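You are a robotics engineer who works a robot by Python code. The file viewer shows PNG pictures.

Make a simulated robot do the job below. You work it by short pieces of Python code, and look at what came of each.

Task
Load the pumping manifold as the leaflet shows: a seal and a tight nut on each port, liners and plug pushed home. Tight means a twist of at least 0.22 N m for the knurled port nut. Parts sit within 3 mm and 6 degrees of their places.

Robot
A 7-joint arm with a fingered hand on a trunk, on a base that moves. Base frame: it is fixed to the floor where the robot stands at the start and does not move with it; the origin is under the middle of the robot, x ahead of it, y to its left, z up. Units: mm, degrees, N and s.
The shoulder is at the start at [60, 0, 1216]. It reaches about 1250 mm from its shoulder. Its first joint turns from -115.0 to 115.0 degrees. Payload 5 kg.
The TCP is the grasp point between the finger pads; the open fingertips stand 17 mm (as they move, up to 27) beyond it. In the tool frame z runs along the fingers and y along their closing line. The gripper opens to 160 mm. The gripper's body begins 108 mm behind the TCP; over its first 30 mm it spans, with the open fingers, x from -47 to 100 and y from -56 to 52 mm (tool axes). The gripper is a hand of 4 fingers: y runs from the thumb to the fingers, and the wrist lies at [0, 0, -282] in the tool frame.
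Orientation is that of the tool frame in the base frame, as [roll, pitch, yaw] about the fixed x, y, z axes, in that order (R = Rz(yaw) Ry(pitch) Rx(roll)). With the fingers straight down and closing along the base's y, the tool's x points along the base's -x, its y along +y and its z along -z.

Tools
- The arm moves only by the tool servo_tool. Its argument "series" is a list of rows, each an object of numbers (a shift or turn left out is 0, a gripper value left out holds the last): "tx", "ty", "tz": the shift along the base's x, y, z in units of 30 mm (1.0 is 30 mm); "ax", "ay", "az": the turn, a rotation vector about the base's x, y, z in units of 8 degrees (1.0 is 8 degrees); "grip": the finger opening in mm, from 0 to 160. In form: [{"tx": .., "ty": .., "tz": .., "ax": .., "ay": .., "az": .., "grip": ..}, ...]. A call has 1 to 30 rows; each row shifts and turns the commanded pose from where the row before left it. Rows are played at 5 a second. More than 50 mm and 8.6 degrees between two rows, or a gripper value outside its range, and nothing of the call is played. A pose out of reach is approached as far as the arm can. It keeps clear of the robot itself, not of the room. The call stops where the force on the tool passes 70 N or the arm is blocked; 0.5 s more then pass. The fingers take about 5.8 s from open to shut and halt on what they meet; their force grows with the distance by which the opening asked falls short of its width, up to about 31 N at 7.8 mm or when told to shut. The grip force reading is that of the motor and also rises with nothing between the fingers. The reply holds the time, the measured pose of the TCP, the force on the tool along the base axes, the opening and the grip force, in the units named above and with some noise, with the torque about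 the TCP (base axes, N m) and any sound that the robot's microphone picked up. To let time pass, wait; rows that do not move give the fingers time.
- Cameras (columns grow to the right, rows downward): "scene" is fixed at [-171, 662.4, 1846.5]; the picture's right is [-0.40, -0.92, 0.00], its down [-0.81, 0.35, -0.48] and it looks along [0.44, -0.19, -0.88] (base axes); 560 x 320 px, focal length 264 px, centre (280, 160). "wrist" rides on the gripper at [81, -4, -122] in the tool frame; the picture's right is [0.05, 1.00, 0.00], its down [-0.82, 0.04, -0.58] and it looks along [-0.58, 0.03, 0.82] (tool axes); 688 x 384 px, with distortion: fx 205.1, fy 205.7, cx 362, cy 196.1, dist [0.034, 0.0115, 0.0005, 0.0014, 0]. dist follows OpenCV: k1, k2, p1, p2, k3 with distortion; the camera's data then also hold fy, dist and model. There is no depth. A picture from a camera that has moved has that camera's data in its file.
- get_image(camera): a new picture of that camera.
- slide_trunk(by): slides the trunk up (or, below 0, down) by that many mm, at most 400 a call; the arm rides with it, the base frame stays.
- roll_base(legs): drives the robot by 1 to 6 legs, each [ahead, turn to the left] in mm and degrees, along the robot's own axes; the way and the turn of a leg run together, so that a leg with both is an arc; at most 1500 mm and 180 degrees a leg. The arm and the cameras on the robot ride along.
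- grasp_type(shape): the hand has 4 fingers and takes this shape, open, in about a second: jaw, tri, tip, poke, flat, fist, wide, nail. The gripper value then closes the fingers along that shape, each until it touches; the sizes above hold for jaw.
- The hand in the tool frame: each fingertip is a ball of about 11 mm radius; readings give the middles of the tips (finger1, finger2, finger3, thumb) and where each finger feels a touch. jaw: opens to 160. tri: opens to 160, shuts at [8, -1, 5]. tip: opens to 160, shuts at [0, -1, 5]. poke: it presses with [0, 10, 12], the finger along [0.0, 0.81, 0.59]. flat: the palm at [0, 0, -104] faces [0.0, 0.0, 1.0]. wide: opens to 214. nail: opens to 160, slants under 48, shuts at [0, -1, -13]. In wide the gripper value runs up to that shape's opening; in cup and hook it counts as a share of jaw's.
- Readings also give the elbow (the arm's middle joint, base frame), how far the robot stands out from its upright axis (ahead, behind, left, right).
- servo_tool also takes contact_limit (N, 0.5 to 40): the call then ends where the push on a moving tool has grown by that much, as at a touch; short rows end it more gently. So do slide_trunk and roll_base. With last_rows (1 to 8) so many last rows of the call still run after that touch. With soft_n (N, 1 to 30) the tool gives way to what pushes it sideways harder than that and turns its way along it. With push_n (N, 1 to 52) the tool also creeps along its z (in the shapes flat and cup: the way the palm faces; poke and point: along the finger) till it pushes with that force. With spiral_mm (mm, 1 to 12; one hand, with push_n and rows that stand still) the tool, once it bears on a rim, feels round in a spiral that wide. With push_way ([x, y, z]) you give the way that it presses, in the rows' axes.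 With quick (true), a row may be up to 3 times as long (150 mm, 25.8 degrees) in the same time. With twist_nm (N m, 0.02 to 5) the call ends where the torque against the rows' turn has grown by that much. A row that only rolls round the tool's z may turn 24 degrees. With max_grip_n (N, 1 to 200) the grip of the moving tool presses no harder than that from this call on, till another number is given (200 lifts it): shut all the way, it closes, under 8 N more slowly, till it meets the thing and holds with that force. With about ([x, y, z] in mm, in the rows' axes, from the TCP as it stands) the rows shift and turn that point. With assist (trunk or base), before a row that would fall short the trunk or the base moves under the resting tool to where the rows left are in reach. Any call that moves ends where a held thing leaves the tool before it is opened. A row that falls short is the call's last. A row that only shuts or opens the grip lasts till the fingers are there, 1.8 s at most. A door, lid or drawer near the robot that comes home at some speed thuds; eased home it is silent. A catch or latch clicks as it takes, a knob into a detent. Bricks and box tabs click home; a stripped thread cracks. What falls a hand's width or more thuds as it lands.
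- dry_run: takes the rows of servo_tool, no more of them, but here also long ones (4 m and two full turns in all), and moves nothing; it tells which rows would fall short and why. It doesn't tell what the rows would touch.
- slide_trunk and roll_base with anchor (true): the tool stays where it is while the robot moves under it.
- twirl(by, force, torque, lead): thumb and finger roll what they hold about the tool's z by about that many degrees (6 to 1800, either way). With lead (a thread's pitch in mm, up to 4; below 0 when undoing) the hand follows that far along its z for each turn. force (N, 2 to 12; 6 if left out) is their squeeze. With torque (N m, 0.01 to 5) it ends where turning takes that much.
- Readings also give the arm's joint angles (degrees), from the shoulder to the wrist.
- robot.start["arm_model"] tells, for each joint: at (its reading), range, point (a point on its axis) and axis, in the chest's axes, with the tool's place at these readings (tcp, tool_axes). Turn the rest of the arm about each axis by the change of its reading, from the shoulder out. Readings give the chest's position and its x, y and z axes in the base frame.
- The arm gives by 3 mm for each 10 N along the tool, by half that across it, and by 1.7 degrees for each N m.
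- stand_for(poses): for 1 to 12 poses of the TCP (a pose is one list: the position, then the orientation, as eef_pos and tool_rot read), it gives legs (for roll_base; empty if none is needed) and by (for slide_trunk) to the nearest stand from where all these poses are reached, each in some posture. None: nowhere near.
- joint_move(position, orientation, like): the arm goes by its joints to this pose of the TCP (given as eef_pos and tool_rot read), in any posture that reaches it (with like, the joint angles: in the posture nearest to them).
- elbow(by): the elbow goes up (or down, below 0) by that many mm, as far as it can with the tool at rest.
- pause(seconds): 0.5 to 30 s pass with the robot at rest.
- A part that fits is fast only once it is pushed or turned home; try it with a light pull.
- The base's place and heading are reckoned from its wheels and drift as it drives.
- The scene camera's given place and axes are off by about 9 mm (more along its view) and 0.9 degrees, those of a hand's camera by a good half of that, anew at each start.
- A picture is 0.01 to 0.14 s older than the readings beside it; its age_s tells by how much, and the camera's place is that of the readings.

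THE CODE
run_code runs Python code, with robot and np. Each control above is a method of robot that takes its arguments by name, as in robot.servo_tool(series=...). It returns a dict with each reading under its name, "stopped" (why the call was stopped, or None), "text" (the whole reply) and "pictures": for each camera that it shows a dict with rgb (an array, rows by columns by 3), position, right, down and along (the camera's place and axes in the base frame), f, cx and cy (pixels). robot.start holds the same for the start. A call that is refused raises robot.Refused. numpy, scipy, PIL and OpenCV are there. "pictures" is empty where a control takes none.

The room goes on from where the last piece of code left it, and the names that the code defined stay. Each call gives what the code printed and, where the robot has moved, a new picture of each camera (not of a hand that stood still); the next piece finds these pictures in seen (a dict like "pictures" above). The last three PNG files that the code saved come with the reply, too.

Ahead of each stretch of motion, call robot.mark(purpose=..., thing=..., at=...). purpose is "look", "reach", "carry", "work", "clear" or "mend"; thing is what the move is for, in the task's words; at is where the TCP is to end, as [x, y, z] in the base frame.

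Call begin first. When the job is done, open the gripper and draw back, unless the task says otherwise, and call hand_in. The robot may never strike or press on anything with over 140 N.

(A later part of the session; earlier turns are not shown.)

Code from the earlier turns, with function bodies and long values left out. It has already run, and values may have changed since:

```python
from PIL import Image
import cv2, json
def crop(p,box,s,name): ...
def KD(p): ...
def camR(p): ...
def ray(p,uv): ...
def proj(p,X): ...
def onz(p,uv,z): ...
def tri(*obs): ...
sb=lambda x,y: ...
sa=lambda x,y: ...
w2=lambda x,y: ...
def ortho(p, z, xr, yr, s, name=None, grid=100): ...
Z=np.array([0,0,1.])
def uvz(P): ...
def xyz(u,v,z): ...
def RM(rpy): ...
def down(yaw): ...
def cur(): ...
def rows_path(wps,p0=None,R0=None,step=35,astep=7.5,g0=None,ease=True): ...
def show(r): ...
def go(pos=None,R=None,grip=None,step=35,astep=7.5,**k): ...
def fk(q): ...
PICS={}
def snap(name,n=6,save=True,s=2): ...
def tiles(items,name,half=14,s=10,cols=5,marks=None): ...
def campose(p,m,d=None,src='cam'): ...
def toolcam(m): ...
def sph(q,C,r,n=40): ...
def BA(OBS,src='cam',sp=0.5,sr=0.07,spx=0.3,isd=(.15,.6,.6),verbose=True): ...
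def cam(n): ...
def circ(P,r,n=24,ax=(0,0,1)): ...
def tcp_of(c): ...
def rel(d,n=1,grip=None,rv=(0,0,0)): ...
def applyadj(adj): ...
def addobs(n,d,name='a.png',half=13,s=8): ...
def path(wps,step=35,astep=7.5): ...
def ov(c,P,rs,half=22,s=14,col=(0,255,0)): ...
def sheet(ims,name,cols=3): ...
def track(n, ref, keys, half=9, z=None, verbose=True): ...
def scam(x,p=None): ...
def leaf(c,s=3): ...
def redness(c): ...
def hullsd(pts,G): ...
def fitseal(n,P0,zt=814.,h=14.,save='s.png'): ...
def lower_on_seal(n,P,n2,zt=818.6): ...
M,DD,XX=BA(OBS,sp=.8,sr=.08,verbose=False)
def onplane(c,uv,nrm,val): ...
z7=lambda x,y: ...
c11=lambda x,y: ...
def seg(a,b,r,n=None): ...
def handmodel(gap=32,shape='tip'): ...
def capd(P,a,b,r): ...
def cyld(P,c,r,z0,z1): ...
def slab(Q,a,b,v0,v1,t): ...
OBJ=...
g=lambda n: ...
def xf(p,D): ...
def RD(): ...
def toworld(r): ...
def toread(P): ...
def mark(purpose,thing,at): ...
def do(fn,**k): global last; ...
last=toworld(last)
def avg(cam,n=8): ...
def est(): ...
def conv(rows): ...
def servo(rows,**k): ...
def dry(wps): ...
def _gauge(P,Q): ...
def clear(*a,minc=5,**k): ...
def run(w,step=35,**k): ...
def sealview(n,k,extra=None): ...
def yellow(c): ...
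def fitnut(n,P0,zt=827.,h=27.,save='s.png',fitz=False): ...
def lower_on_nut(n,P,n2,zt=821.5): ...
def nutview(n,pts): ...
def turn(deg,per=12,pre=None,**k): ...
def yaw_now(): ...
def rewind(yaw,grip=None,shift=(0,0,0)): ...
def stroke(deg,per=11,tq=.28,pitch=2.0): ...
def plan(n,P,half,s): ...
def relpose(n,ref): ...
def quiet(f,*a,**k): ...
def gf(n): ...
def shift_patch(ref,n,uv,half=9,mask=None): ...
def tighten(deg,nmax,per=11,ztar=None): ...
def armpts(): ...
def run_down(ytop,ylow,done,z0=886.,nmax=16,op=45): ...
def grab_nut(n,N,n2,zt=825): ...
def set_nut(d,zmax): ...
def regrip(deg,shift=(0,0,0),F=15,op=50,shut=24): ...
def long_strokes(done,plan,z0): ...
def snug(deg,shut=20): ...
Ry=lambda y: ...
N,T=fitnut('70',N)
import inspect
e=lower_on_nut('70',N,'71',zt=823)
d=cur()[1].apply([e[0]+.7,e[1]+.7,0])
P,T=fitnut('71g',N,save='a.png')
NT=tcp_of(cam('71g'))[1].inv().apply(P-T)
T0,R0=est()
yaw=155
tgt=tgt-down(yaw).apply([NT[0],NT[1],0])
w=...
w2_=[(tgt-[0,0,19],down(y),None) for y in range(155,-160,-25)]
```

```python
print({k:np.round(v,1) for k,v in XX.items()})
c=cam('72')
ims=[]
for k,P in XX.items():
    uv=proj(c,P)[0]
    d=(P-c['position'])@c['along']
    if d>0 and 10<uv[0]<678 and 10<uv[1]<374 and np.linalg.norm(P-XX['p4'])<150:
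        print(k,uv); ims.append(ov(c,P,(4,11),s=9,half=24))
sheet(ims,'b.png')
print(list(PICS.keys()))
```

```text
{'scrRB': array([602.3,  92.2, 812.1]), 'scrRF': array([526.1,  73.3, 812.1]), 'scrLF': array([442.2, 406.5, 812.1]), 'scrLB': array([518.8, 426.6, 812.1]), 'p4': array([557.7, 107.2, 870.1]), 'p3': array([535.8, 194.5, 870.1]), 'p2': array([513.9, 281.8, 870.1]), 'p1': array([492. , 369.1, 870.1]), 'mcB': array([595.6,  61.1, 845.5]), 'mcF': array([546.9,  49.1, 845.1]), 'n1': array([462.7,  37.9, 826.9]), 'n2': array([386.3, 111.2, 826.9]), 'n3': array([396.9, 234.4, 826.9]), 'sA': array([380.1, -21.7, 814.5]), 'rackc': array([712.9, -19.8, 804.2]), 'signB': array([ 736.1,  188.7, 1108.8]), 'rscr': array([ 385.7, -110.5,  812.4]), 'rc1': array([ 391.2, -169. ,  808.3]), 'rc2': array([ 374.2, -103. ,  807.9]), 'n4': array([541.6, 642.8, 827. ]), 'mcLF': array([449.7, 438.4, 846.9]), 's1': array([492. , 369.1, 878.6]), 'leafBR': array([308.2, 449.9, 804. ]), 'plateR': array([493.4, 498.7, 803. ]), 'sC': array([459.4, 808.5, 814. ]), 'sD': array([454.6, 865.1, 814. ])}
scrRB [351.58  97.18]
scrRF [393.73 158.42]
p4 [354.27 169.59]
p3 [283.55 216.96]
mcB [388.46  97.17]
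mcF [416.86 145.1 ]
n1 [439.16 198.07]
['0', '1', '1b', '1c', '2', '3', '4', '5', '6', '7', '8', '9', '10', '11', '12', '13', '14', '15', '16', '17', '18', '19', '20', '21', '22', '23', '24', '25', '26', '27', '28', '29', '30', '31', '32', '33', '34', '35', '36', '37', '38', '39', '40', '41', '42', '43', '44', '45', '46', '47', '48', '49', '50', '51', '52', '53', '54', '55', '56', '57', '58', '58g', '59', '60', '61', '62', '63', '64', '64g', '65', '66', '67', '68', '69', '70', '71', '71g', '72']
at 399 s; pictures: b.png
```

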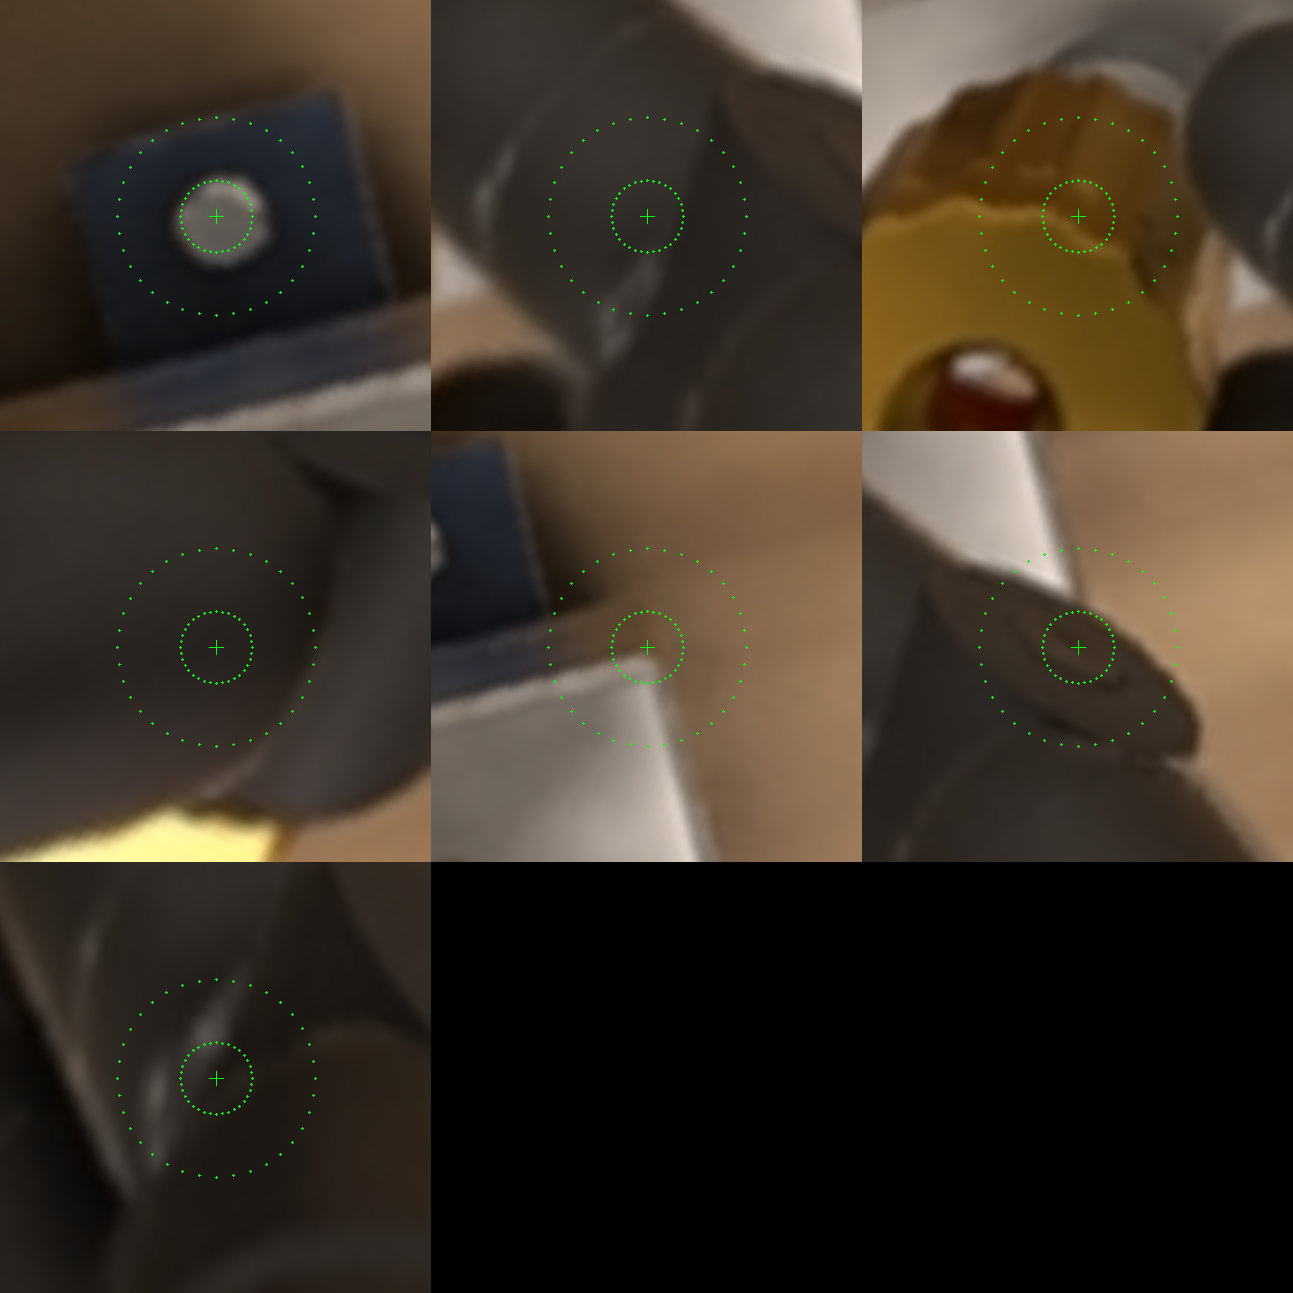

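```python
set_nut((-.7,-.4),892)
snap('73',save=False)
Pb=nutview('73',[(XX['scrRB'],(4,)),(XX['p3']+18*Z,(7.5,20))])
```

```text
t: 402.4 | eef_pos: [550.3, 118.6, 888.2] | tool_rot: [-179.9, 0.0, -24.1] | force: [2.1, -0.4, 0.3] | ft_torque: [-0.07, 0.06, 0.0] | finger_gap: 28.0 | grasp_force: 14.3 | shape: jaw | fingertips: [[30.2, 18.0, 3.9], [0.2, 30.0, 6.8], [-29.8, 18.4, 5.1], [0.0, -26.1, 4.2]] | touch: [-, [0.9, 23.4, 7.0], -, [-1.0, -16.6, 3.5]] | joint angles: [17.0, 63.0, -32.0, 116.6, -98.3, -28.5, -146.2] | joints allow a turn about the tool's z of: [320.0, -80.0] | stopped in row 14: the force on the tool changed by as much as was asked; the commanded pose now lies on the row's line, as far along as the tool got
STOPPED: stopped in row 14: the force on the tool changed by as much as was asked; the commanded pose now lies on the row's line, as far along as the tool got
   world [558.29 108.58 888.2 ] uvz [567.37 -39.61 888.2 ] yaw 155.2
t: 403.1 | eef_pos: [550.3, 118.6, 888.2] | tool_rot: [-179.9, 0.0, -24.0] | force: [2.5, -0.9, 0.9] | mean force: [2.24, -0.86, 0.32] | ft_torque: [-0.06, 0.02, 0.0] | finger_gap: 28.0 | grasp_force: 14.2 | shape: jaw | fingertips: [[30.2, 18.0, 3.9], [0.2, 30.0, 6.8], [-29.8, 18.4, 5.1], [0.0, -26.1, 4.2]] | touch: [-, [0.8, 22.5, 7.2], -, [-1.0, -16.1, 3.3]] | joint angles: [17.1, 63.0, -32.0, 116.6, -98.3, -28.5, -146.2] | joints allow a turn about the tool's z of: [320.0, -80.0]
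   world [558.29 108.58 888.2 ] uvz [567.37 -39.61 888.2 ] yaw 155.3
TCP [558.88 109.07 889.6 ] nut bottom [556.75 107.03 865.84] tilt [ 0.05 -0.06]
at 403 s; pictures: scene, wrist, b.png
```

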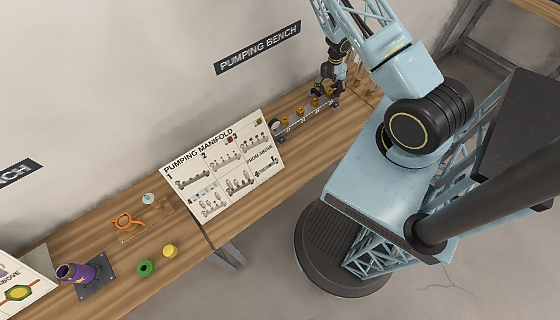

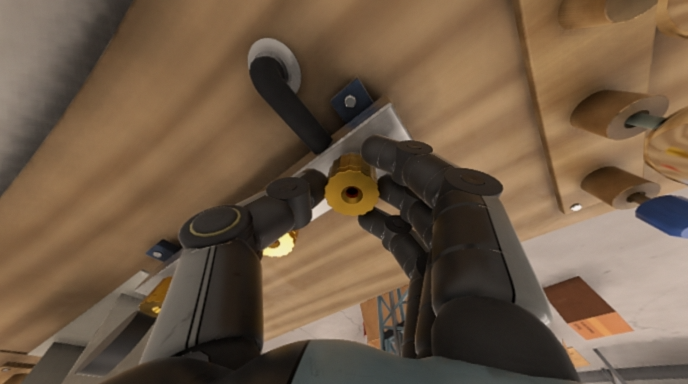

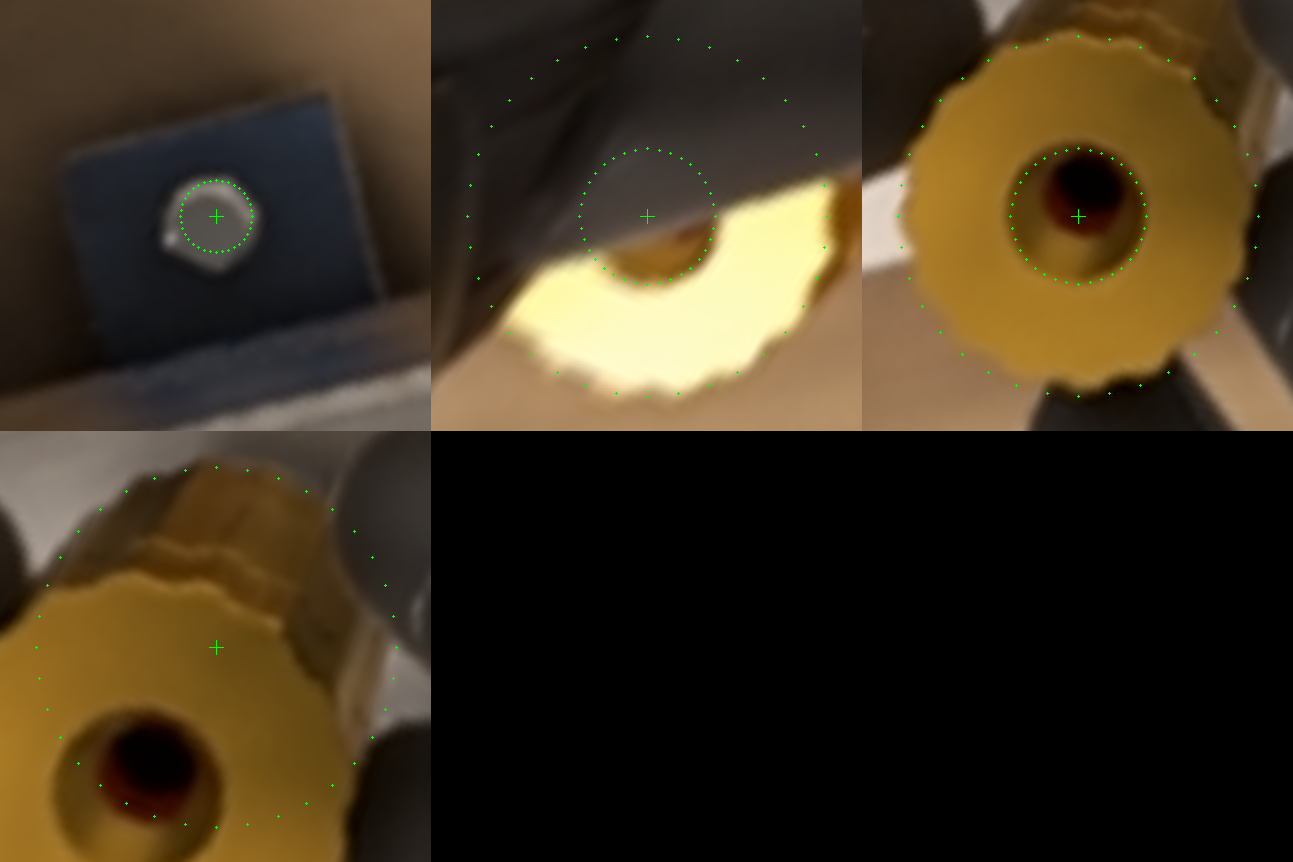

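```python
r=quiet(turn,150,per=19,push_n=3,twist_nm=.28)
assert not r['stopped'] and np.linalg.norm(r['force'])<9
r=quiet(turn,150,per=19,push_n=3,twist_nm=.28)
print(r['text'])
snap('74',save=False)
Pb=nutview('74',[(XX['scrRB'],(4,)),(XX['p3']+18*Z,(7.5,20))])
```

```text
turn t 406.1 pos [557.33 104.09 888.6 ] yaw 4.7 F [4.9, -0.8, 0.1] T [0.02, 0.01, 0.02] gap 27.2 13.0 touch [None, [1.0, 22.0, 7.1], None, [-0.8, -17.9, 2.6]] [] None
turn t 409.0 pos [555.9  109.61 887.7 ] yaw -145.2 F [4.7, 0.1, 0.9] T [-0.07, -0.08, 0.04] gap 26.7 11.9 touch [None, [1.1, 22.6, 7.9], None, [-0.8, -17.1, 2.5]] [] None
t: 409.0
eef_pos: [547.9, 119.6, 887.7]
tool_rot: [179.9, 0.3, 35.5]
force: [4.7, 0.1, 0.9]
ft_torque: [-0.07, -0.08, 0.04]
finger_gap: 26.7
grasp_force: 11.9
shape: jaw
fingertips: [[30.4, 18.8, 4.7], [0.4, 30.6, 6.7], [-30.4, 18.9, 4.8], [-0.5, -26.4, 4.9]]
touch: [-, [1.1, 22.6, 7.9], -, [-0.8, -17.1, 2.5]]
joint angles: [9.6, 68.0, -40.8, 116.8, -91.8, -37.1, 152.4]
elbow: [466.2, 392.9, 1534.4]
joints allow a turn about the tool's z of: [20.0, -360.0]
trunk travel left (down, up): [-734.0, 256.0]
robot x, y, heading: [-27.7, 195.6, 33.1]
stands out: [610.0, 310.0, 374.0, 456.0]
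chest position: [-28.9, 194.1, 1378.1]
chest axes: [[0.8369, 0.5474, -0.0003], [-0.5474, 0.8369, 0.0001], [0.0003, 0.0001, 1.0]]
TCP [555.5  108.12 887.77] nut bottom [556.14 105.13 864.02] tilt [-0.02 -0.28]
at 409 s; pictures: scene, wrist, b.png
```

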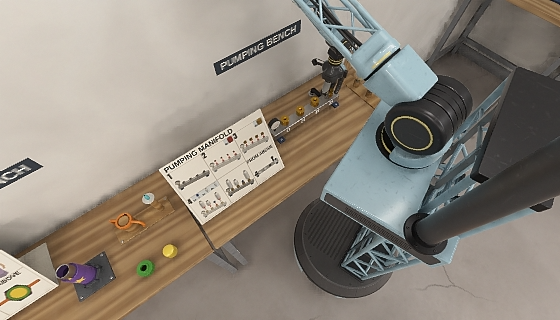

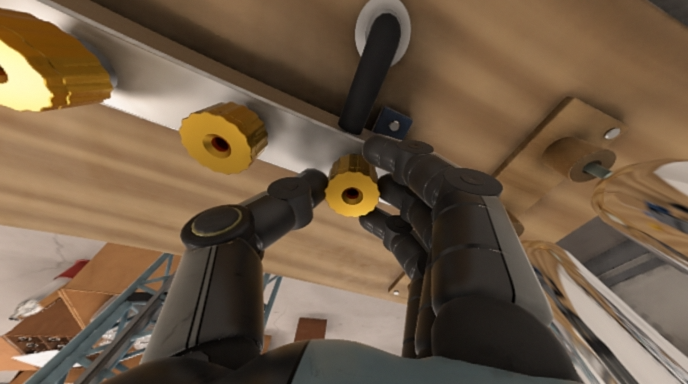

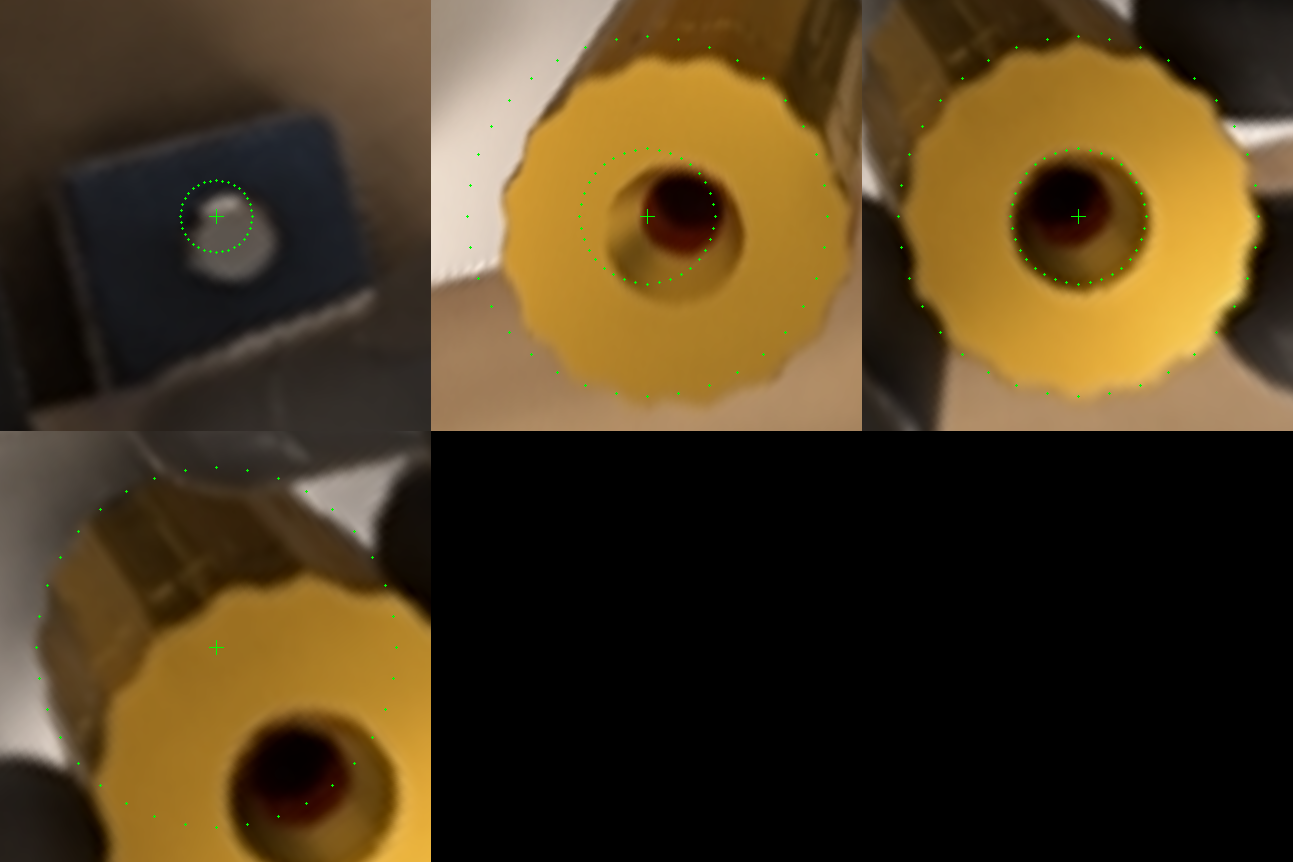

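```python
done=long_strokes(300,[(305,305,22),(305,305,22)],888.3)
snap('75',save=False)
Pb=nutview('75',[(XX['scrRB'],(4,)),(XX['p3']+18*Z,(7.5,20))])
```

```text
regrip t 415.9 pos [558.01 110.59 887.2 ] yaw 160.0 F [0.6, 2.1, 0.9] T [-0.09, 0.03, -0.04] gap 31.8 16.4 touch [None, [1.4, 23.4, 6.7], None, [0.2, -16.0, 3.4]] [] None
stroke t 419.8 pos [555.11 110.72 885.2 ] yaw -145.2 F [-0.3, -1.2, 3.0] T [-0.05, -0.05, 0.01] gap 27.3 14.1 touch [None, [0.8, 24.3, 6.7], None, [-1.2, -15.1, 4.2]] [] None
regrip t 426.1 pos [557.39 108.99 884.5 ] yaw 160.1 F [0.0, 2.6, 0.3] T [-0.08, 0.04, -0.04] gap 34.1 16.1 touch [None, [0.8, 23.2, 5.7], None, [-1.2, -16.5, 2.6]] [] None
stroke t 429.9 pos [556.52 110.91 884.2 ] yaw -145.0 F [-2.7, -0.9, 0.6] T [-0.01, -0.05, -0.02] gap 28.2 14.8 touch [None, [1.3, 24.4, 6.7], None, [-1.2, -15.8, 3.6]] [] None
turned 910.3000000000001
TCP [556.76 110.24 884.41] nut bottom [557.49 107.37 860.64] tilt [ 0.17 -0.  ]
at 430 s; pictures: scene, wrist, b.png
```

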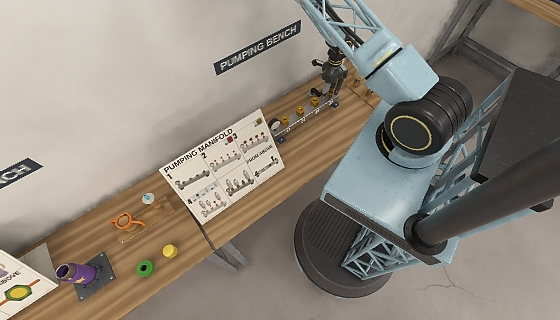

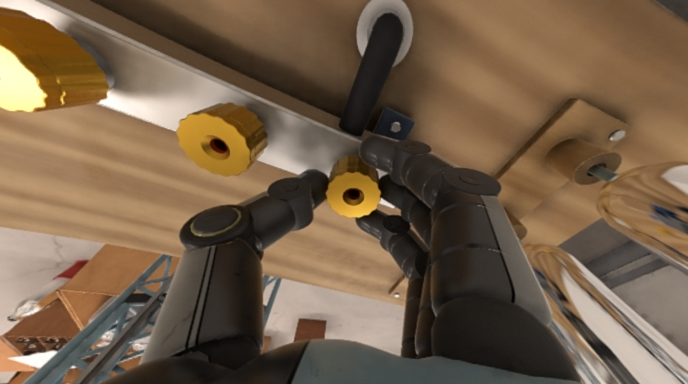

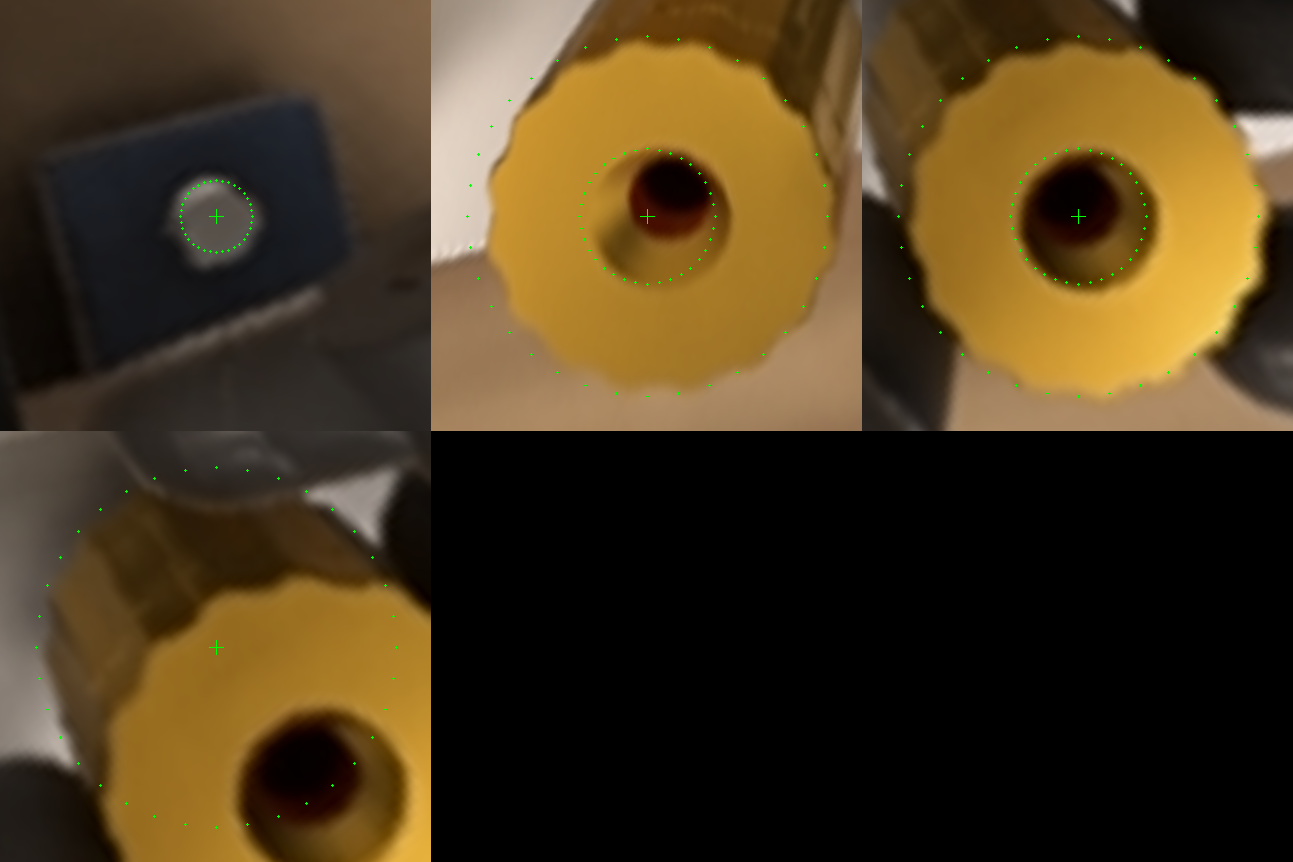

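```python
done=long_strokes(done,[(305,305,11)],888.3)
print(last['text'])
```

```text
regrip t 436.3 pos [559.1  109.97 885.8 ] yaw 160.3 F [0.7, 1.9, 1.6] T [-0.08, 0.06, 0.01] gap 34.2 16.3 touch [None, [-0.4, 23.7, 7.0], None, [-0.5, -16.0, 3.1]] [] None
stroke t 442.1 pos [554.13 111.74 884.3 ] yaw -97.7 F [-0.2, 3.3, 0.1] T [0.04, -0.09, 0.19] gap 29.4 15.9 touch [None, [-2.6, 24.3, 6.7], [-22.1, 14.7, 3.9], [0.2, -15.0, 2.1]] [] stopped in row 25: the torque grew by the amount asked; the commanded pose is now the measured one
turned 1168.3000000000002
t: 442.1
eef_pos: [546.1, 121.7, 884.3]
tool_rot: [179.9, -0.1, 83.0]
force: [-0.2, 3.3, 0.1]
ft_torque: [0.04, -0.09, 0.19]
finger_gap: 29.4
grasp_force: 15.9
shape: jaw
fingertips: [[30.4, 17.9, 4.5], [0.5, 30.4, 7.4], [-29.1, 18.2, 4.3], [-0.2, -24.7, 3.3]]
touch: [-, [-2.6, 24.3, 6.7], [-22.1, 14.7, 3.9], [0.2, -15.0, 2.1]]
joint angles: [13.3, 65.5, -35.9, 117.1, -93.4, -32.4, 104.3]
elbow: [470.5, 365.2, 1554.2]
joints allow a turn about the tool's z of: [60.0, -330.0]
trunk travel left (down, up): [-733.0, 257.0]
robot x, y, heading: [-27.7, 195.6, 33.1]
stands out: [597.0, 310.0, 374.0, 454.0]
chest position: [-29.2, 194.1, 1377.9]
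chest axes: [[0.8371, 0.5471, -0.0002], [-0.5471, 0.8371, 0.0], [0.0001, 0.0001, 1.0]]
stopped in row 25: the torque grew by the amount asked; the commanded pose is now the measured one
at 442 s; pictures: scene, wrist
```

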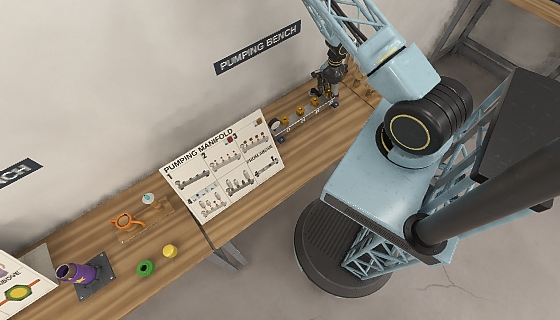

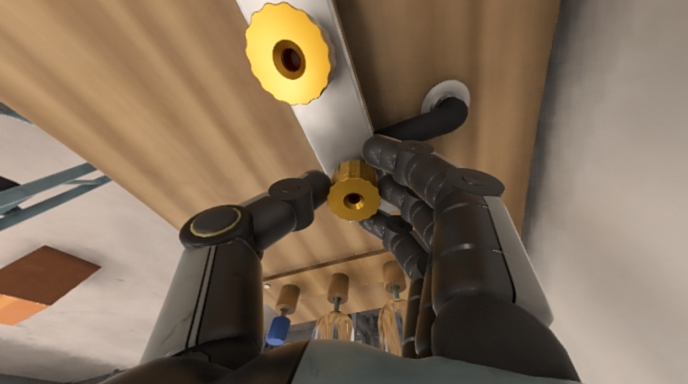

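```python
snug(4)
snap('76',save=False)
```

```text
t: 443.3 | eef_pos: [546.2, 122.1, 884.7] | tool_rot: [180.0, -0.1, 79.6] | force: [0.5, 2.4, 0.5] | mean force: [-1.33, 3.7, 0.23] | ft_torque: [0.06, -0.01, 0.36] | finger_gap: 27.3 | grasp_force: 18.7 | shape: jaw | fingertips: [[30.0, 16.7, 3.7], [0.5, 30.4, 7.4], [-29.1, 18.2, 4.3], [0.3, -24.0, 3.4]] | touch: [-, [-3.2, 24.3, 7.2], [-22.9, 15.2, 1.9], [-0.1, -15.1, 2.2]] | joint angles: [13.2, 65.5, -36.1, 117.1, -93.5, -32.6, 107.8] | joints allow a turn about the tool's z of: [60.0, -330.0]
   world [554.23 112.14 884.7 ] uvz [564.37 -35.13 884.7 ] yaw -101.1
at 443 s; pictures: scene, wrist
```

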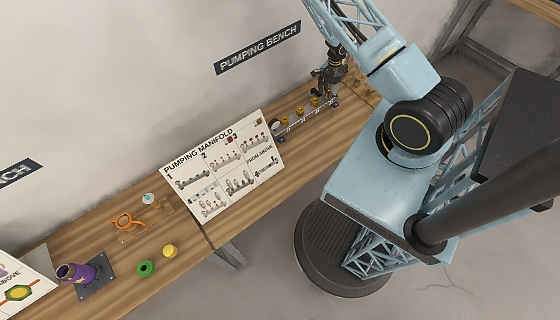

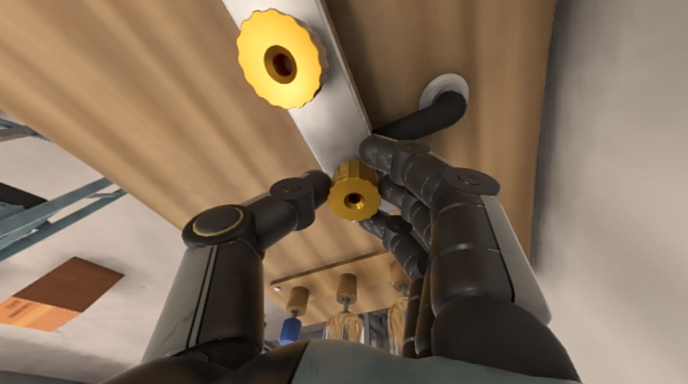

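```python
OBJ['p4']=(XX['p4'],20,845,889)
for n in PICS:
    c=cam(n);vis=[]
    for k,z in [('L1',1035),('L2',1035),('L3',975),('plug',900)]:
        for zz in (840,z):
            P=OBJ[k][0]*[1,1,0]+zz*Z
            d=(P-c['position'])@c['along']
            uv=proj(c,P)[0]
            if d>20 and 0<uv[0]<688 and 0<uv[1]<345: vis.append(k+('t' if zz==z else 'b'))
    if vis: print(n,np.round(uvz(c['position'])),vis)
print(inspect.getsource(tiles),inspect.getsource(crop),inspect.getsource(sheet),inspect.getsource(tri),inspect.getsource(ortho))
```

```text
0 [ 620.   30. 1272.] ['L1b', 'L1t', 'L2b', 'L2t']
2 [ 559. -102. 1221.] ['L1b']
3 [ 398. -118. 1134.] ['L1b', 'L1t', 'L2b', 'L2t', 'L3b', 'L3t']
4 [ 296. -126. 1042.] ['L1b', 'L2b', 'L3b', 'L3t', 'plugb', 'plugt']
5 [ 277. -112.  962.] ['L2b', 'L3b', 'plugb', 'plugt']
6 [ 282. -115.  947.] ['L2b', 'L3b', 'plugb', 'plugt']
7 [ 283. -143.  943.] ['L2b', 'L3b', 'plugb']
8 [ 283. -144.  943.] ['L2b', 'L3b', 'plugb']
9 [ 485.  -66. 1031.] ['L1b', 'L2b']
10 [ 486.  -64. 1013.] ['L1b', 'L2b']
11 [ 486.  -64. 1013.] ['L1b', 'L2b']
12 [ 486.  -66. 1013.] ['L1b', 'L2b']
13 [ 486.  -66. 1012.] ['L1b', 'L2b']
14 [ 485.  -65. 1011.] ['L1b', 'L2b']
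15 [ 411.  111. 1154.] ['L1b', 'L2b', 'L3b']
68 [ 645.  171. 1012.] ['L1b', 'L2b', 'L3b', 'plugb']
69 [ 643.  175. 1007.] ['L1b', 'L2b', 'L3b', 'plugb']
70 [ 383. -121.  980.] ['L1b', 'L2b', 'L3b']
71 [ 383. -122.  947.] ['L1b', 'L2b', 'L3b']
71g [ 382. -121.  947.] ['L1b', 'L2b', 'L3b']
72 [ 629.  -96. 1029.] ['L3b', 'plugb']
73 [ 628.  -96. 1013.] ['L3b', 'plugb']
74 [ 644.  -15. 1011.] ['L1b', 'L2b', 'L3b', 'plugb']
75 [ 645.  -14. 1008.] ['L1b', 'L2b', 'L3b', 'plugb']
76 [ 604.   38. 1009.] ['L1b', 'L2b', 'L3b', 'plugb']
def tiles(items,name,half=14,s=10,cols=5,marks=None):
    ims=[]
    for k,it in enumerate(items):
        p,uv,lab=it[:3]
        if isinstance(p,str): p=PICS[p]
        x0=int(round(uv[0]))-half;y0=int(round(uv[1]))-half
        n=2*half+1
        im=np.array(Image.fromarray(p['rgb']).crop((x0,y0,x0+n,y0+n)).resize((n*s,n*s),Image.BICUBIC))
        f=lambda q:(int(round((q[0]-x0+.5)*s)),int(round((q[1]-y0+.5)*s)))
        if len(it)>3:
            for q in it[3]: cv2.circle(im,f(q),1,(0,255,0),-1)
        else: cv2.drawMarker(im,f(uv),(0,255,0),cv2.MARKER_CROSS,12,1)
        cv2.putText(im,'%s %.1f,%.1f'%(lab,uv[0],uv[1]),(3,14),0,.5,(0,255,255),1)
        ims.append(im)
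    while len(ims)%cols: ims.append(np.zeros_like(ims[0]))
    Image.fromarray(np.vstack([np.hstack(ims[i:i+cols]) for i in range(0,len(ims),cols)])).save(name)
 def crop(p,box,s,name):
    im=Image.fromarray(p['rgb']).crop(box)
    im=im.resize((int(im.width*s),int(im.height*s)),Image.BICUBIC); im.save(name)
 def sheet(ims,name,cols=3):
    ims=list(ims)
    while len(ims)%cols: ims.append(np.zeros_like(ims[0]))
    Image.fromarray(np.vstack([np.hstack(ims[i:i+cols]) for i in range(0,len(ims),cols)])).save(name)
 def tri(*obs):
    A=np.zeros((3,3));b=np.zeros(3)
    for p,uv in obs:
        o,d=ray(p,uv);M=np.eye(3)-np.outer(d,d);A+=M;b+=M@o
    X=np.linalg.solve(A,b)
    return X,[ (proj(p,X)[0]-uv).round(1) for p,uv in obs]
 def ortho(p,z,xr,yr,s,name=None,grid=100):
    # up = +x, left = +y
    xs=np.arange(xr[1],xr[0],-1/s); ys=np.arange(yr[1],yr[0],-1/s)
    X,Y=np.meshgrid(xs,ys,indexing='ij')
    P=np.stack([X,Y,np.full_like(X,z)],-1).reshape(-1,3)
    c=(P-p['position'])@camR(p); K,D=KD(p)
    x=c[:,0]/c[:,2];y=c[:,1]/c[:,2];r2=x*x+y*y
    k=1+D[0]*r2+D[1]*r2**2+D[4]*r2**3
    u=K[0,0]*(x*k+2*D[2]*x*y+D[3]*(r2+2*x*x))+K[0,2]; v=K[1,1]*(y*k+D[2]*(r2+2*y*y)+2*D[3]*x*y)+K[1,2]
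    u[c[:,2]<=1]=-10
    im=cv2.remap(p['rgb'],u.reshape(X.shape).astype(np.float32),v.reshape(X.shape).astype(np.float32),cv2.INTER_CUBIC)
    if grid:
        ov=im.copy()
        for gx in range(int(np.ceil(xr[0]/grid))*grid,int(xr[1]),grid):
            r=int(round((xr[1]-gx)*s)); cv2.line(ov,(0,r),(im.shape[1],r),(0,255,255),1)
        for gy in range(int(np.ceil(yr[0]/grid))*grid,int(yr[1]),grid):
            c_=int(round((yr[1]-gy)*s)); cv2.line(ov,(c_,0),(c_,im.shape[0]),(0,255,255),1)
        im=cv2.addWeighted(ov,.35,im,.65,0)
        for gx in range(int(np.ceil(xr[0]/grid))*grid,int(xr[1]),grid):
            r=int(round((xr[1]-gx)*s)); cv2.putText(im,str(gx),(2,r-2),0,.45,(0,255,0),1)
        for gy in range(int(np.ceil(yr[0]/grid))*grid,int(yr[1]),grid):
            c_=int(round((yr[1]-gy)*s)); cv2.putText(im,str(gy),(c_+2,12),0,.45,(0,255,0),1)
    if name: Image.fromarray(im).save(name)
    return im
at 443 s; pictures: none, as the robot has not moved
```

```python
sheet([PICS[n]['rgb'] for n in ['0','2','3','4','5','7']],'a.png',cols=2)
sheet([PICS[n]['rgb'] for n in ['9','15','68','70','72','74']],'b.png',cols=2)
```

```text
at 443 s; pictures: a.png, b.png
```

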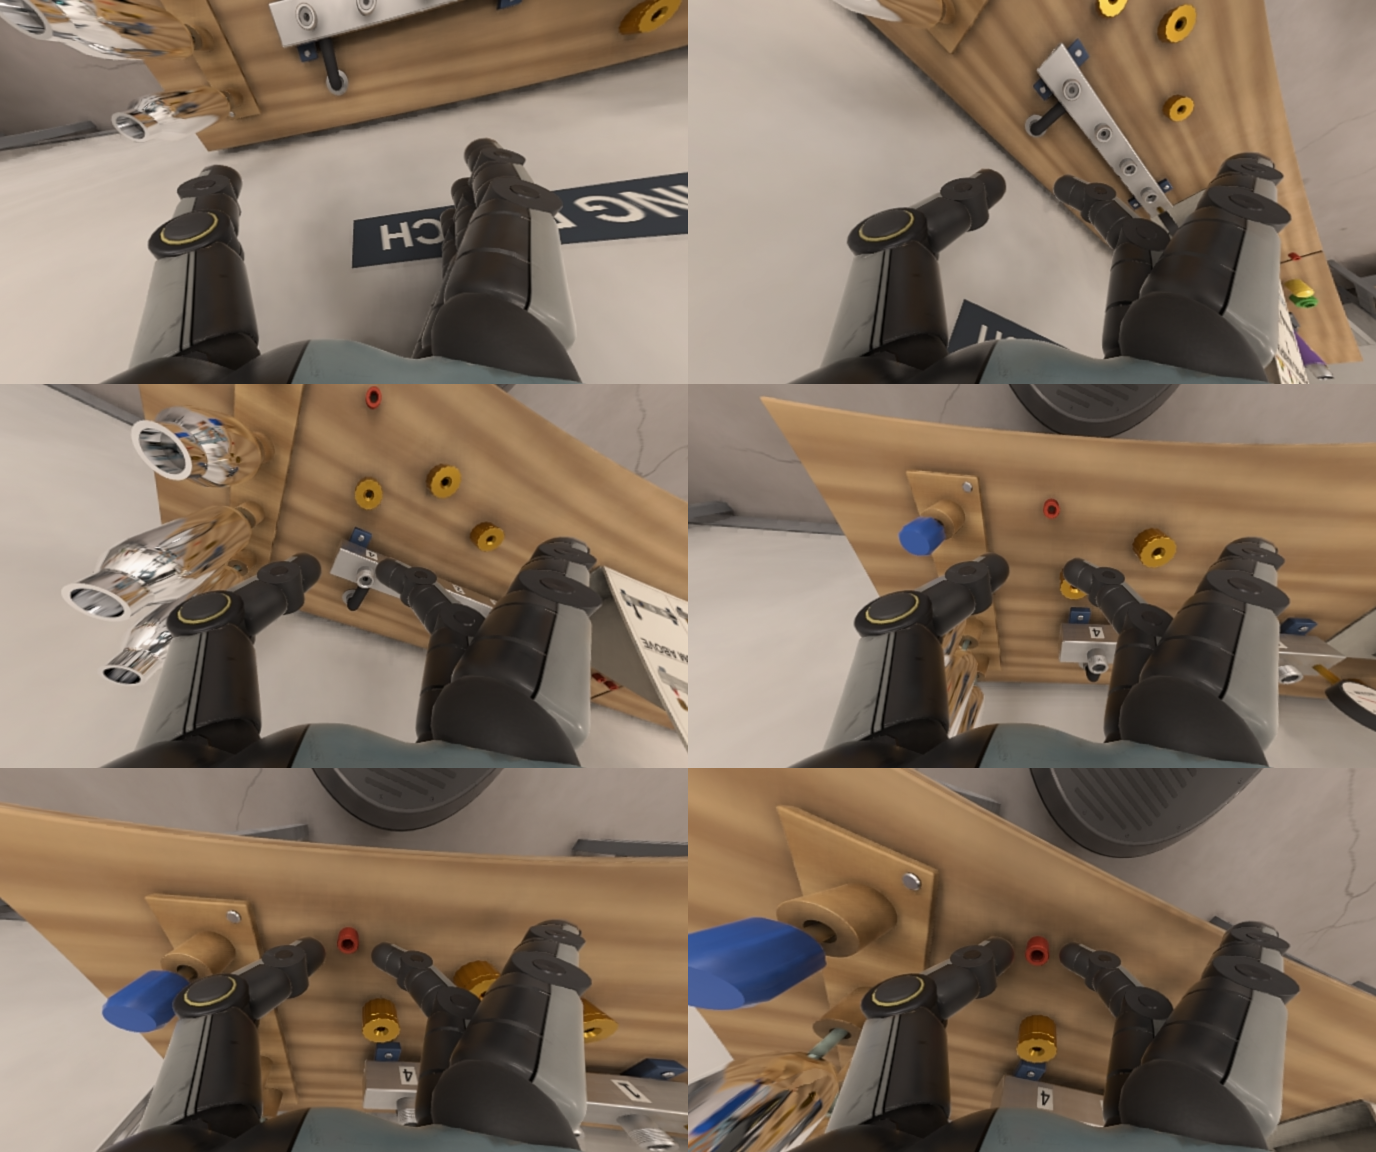

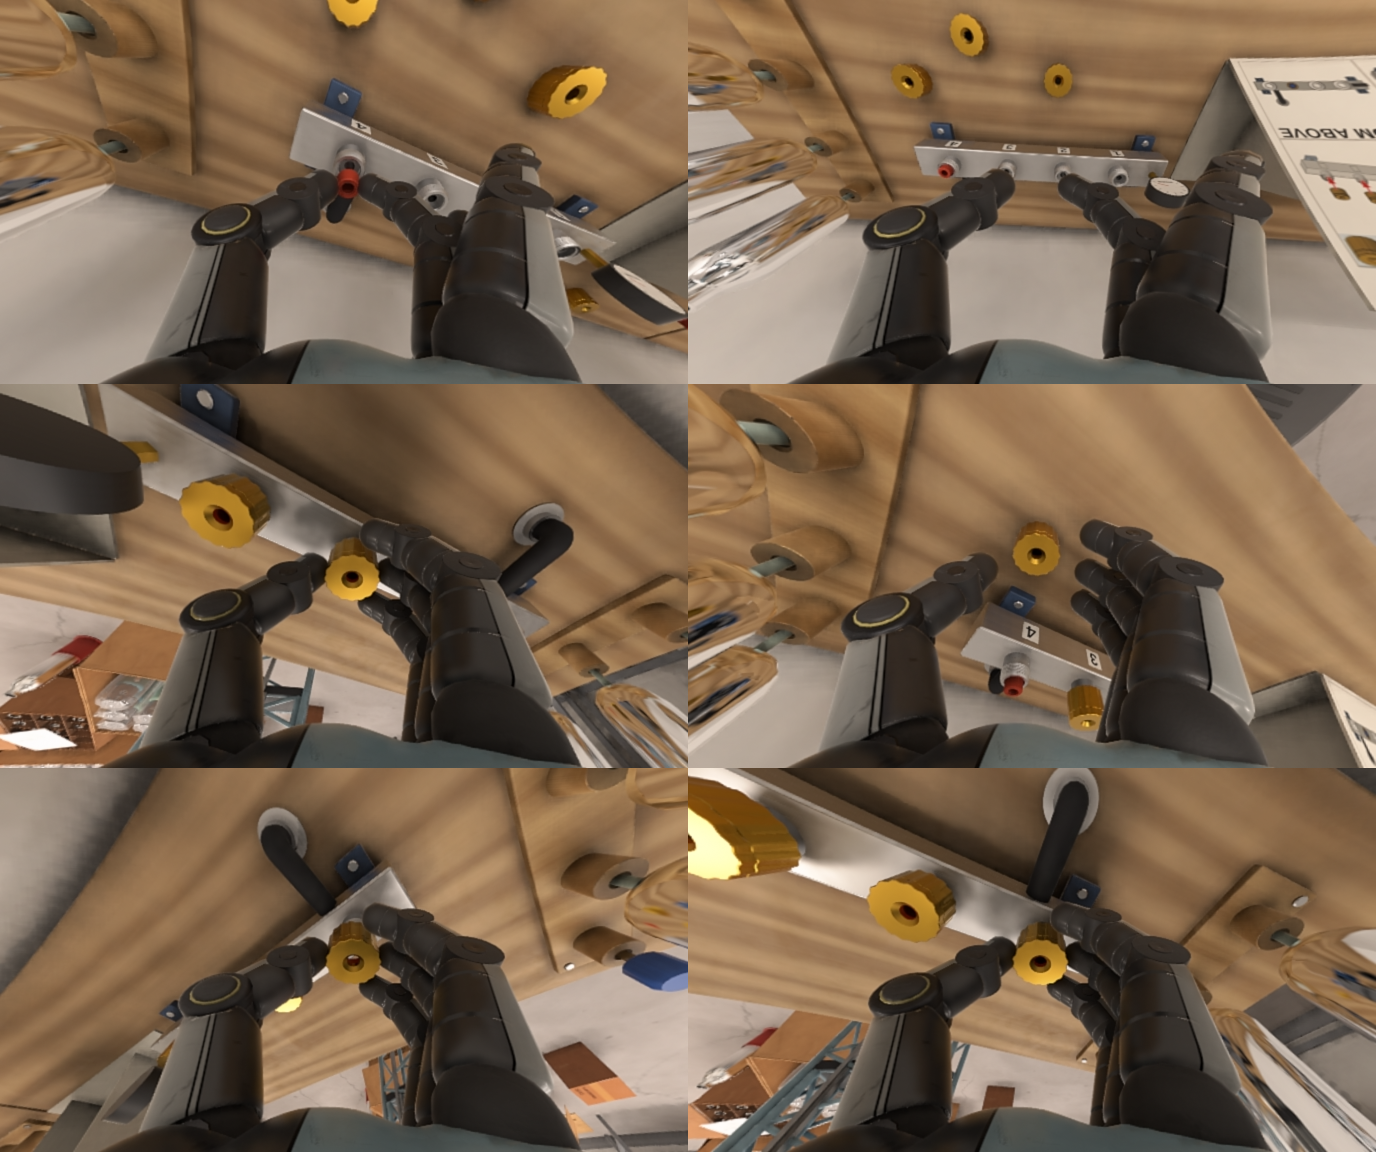

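```python
def gcrop(n,box,s=5,pts=None,g=10):
    p=PICS[n] if isinstance(n,str) else n
    x0,y0,x1,y1=box
    im=np.array(Image.fromarray(p['rgb']).crop(box).resize((int((x1-x0)*s),int((y1-y0)*s)),Image.BICUBIC))
    f=lambda q:(int(round((q[0]-x0+.5)*s)),int(round((q[1]-y0+.5)*s)))
    for x in range((x0//g+1)*g,x1,g):
        a=f((x,y0))[0];cv2.line(im,(a,0),(a,6),(0,255,255),1)
        if x%(2*g)==0: cv2.putText(im,str(x),(a-12,18),0,.4,(0,255,255),1)
    for y in range((y0//g+1)*g,y1,g):
        a=f((x0,y))[1];cv2.line(im,(0,a),(6,a),(0,255,255),1)
        if y%(2*g)==0: cv2.putText(im,str(y),(8,a+4),0,.4,(0,255,255),1)
    if pts is not None:
        for q in pts:
            if np.all(np.abs(q)<3000): cv2.circle(im,f(q),1,(0,255,0),-1)
    if isinstance(n,str): cv2.putText(im,n,(im.shape[1]-40,im.shape[0]-6),0,.5,(0,255,255),1)
    return im
Image.fromarray(gcrop('3',(40,0,300,320),4)).save('a.png')
Image.fromarray(gcrop('0',(0,0,280,170),5)).save('b.png')
sheet([gcrop('7',(0,60,230,384),3),gcrop('5',(60,60,290,384),3)],'c.png',cols=2)
```

```text
at 443 s; pictures: a.png, b.png, c.png
```

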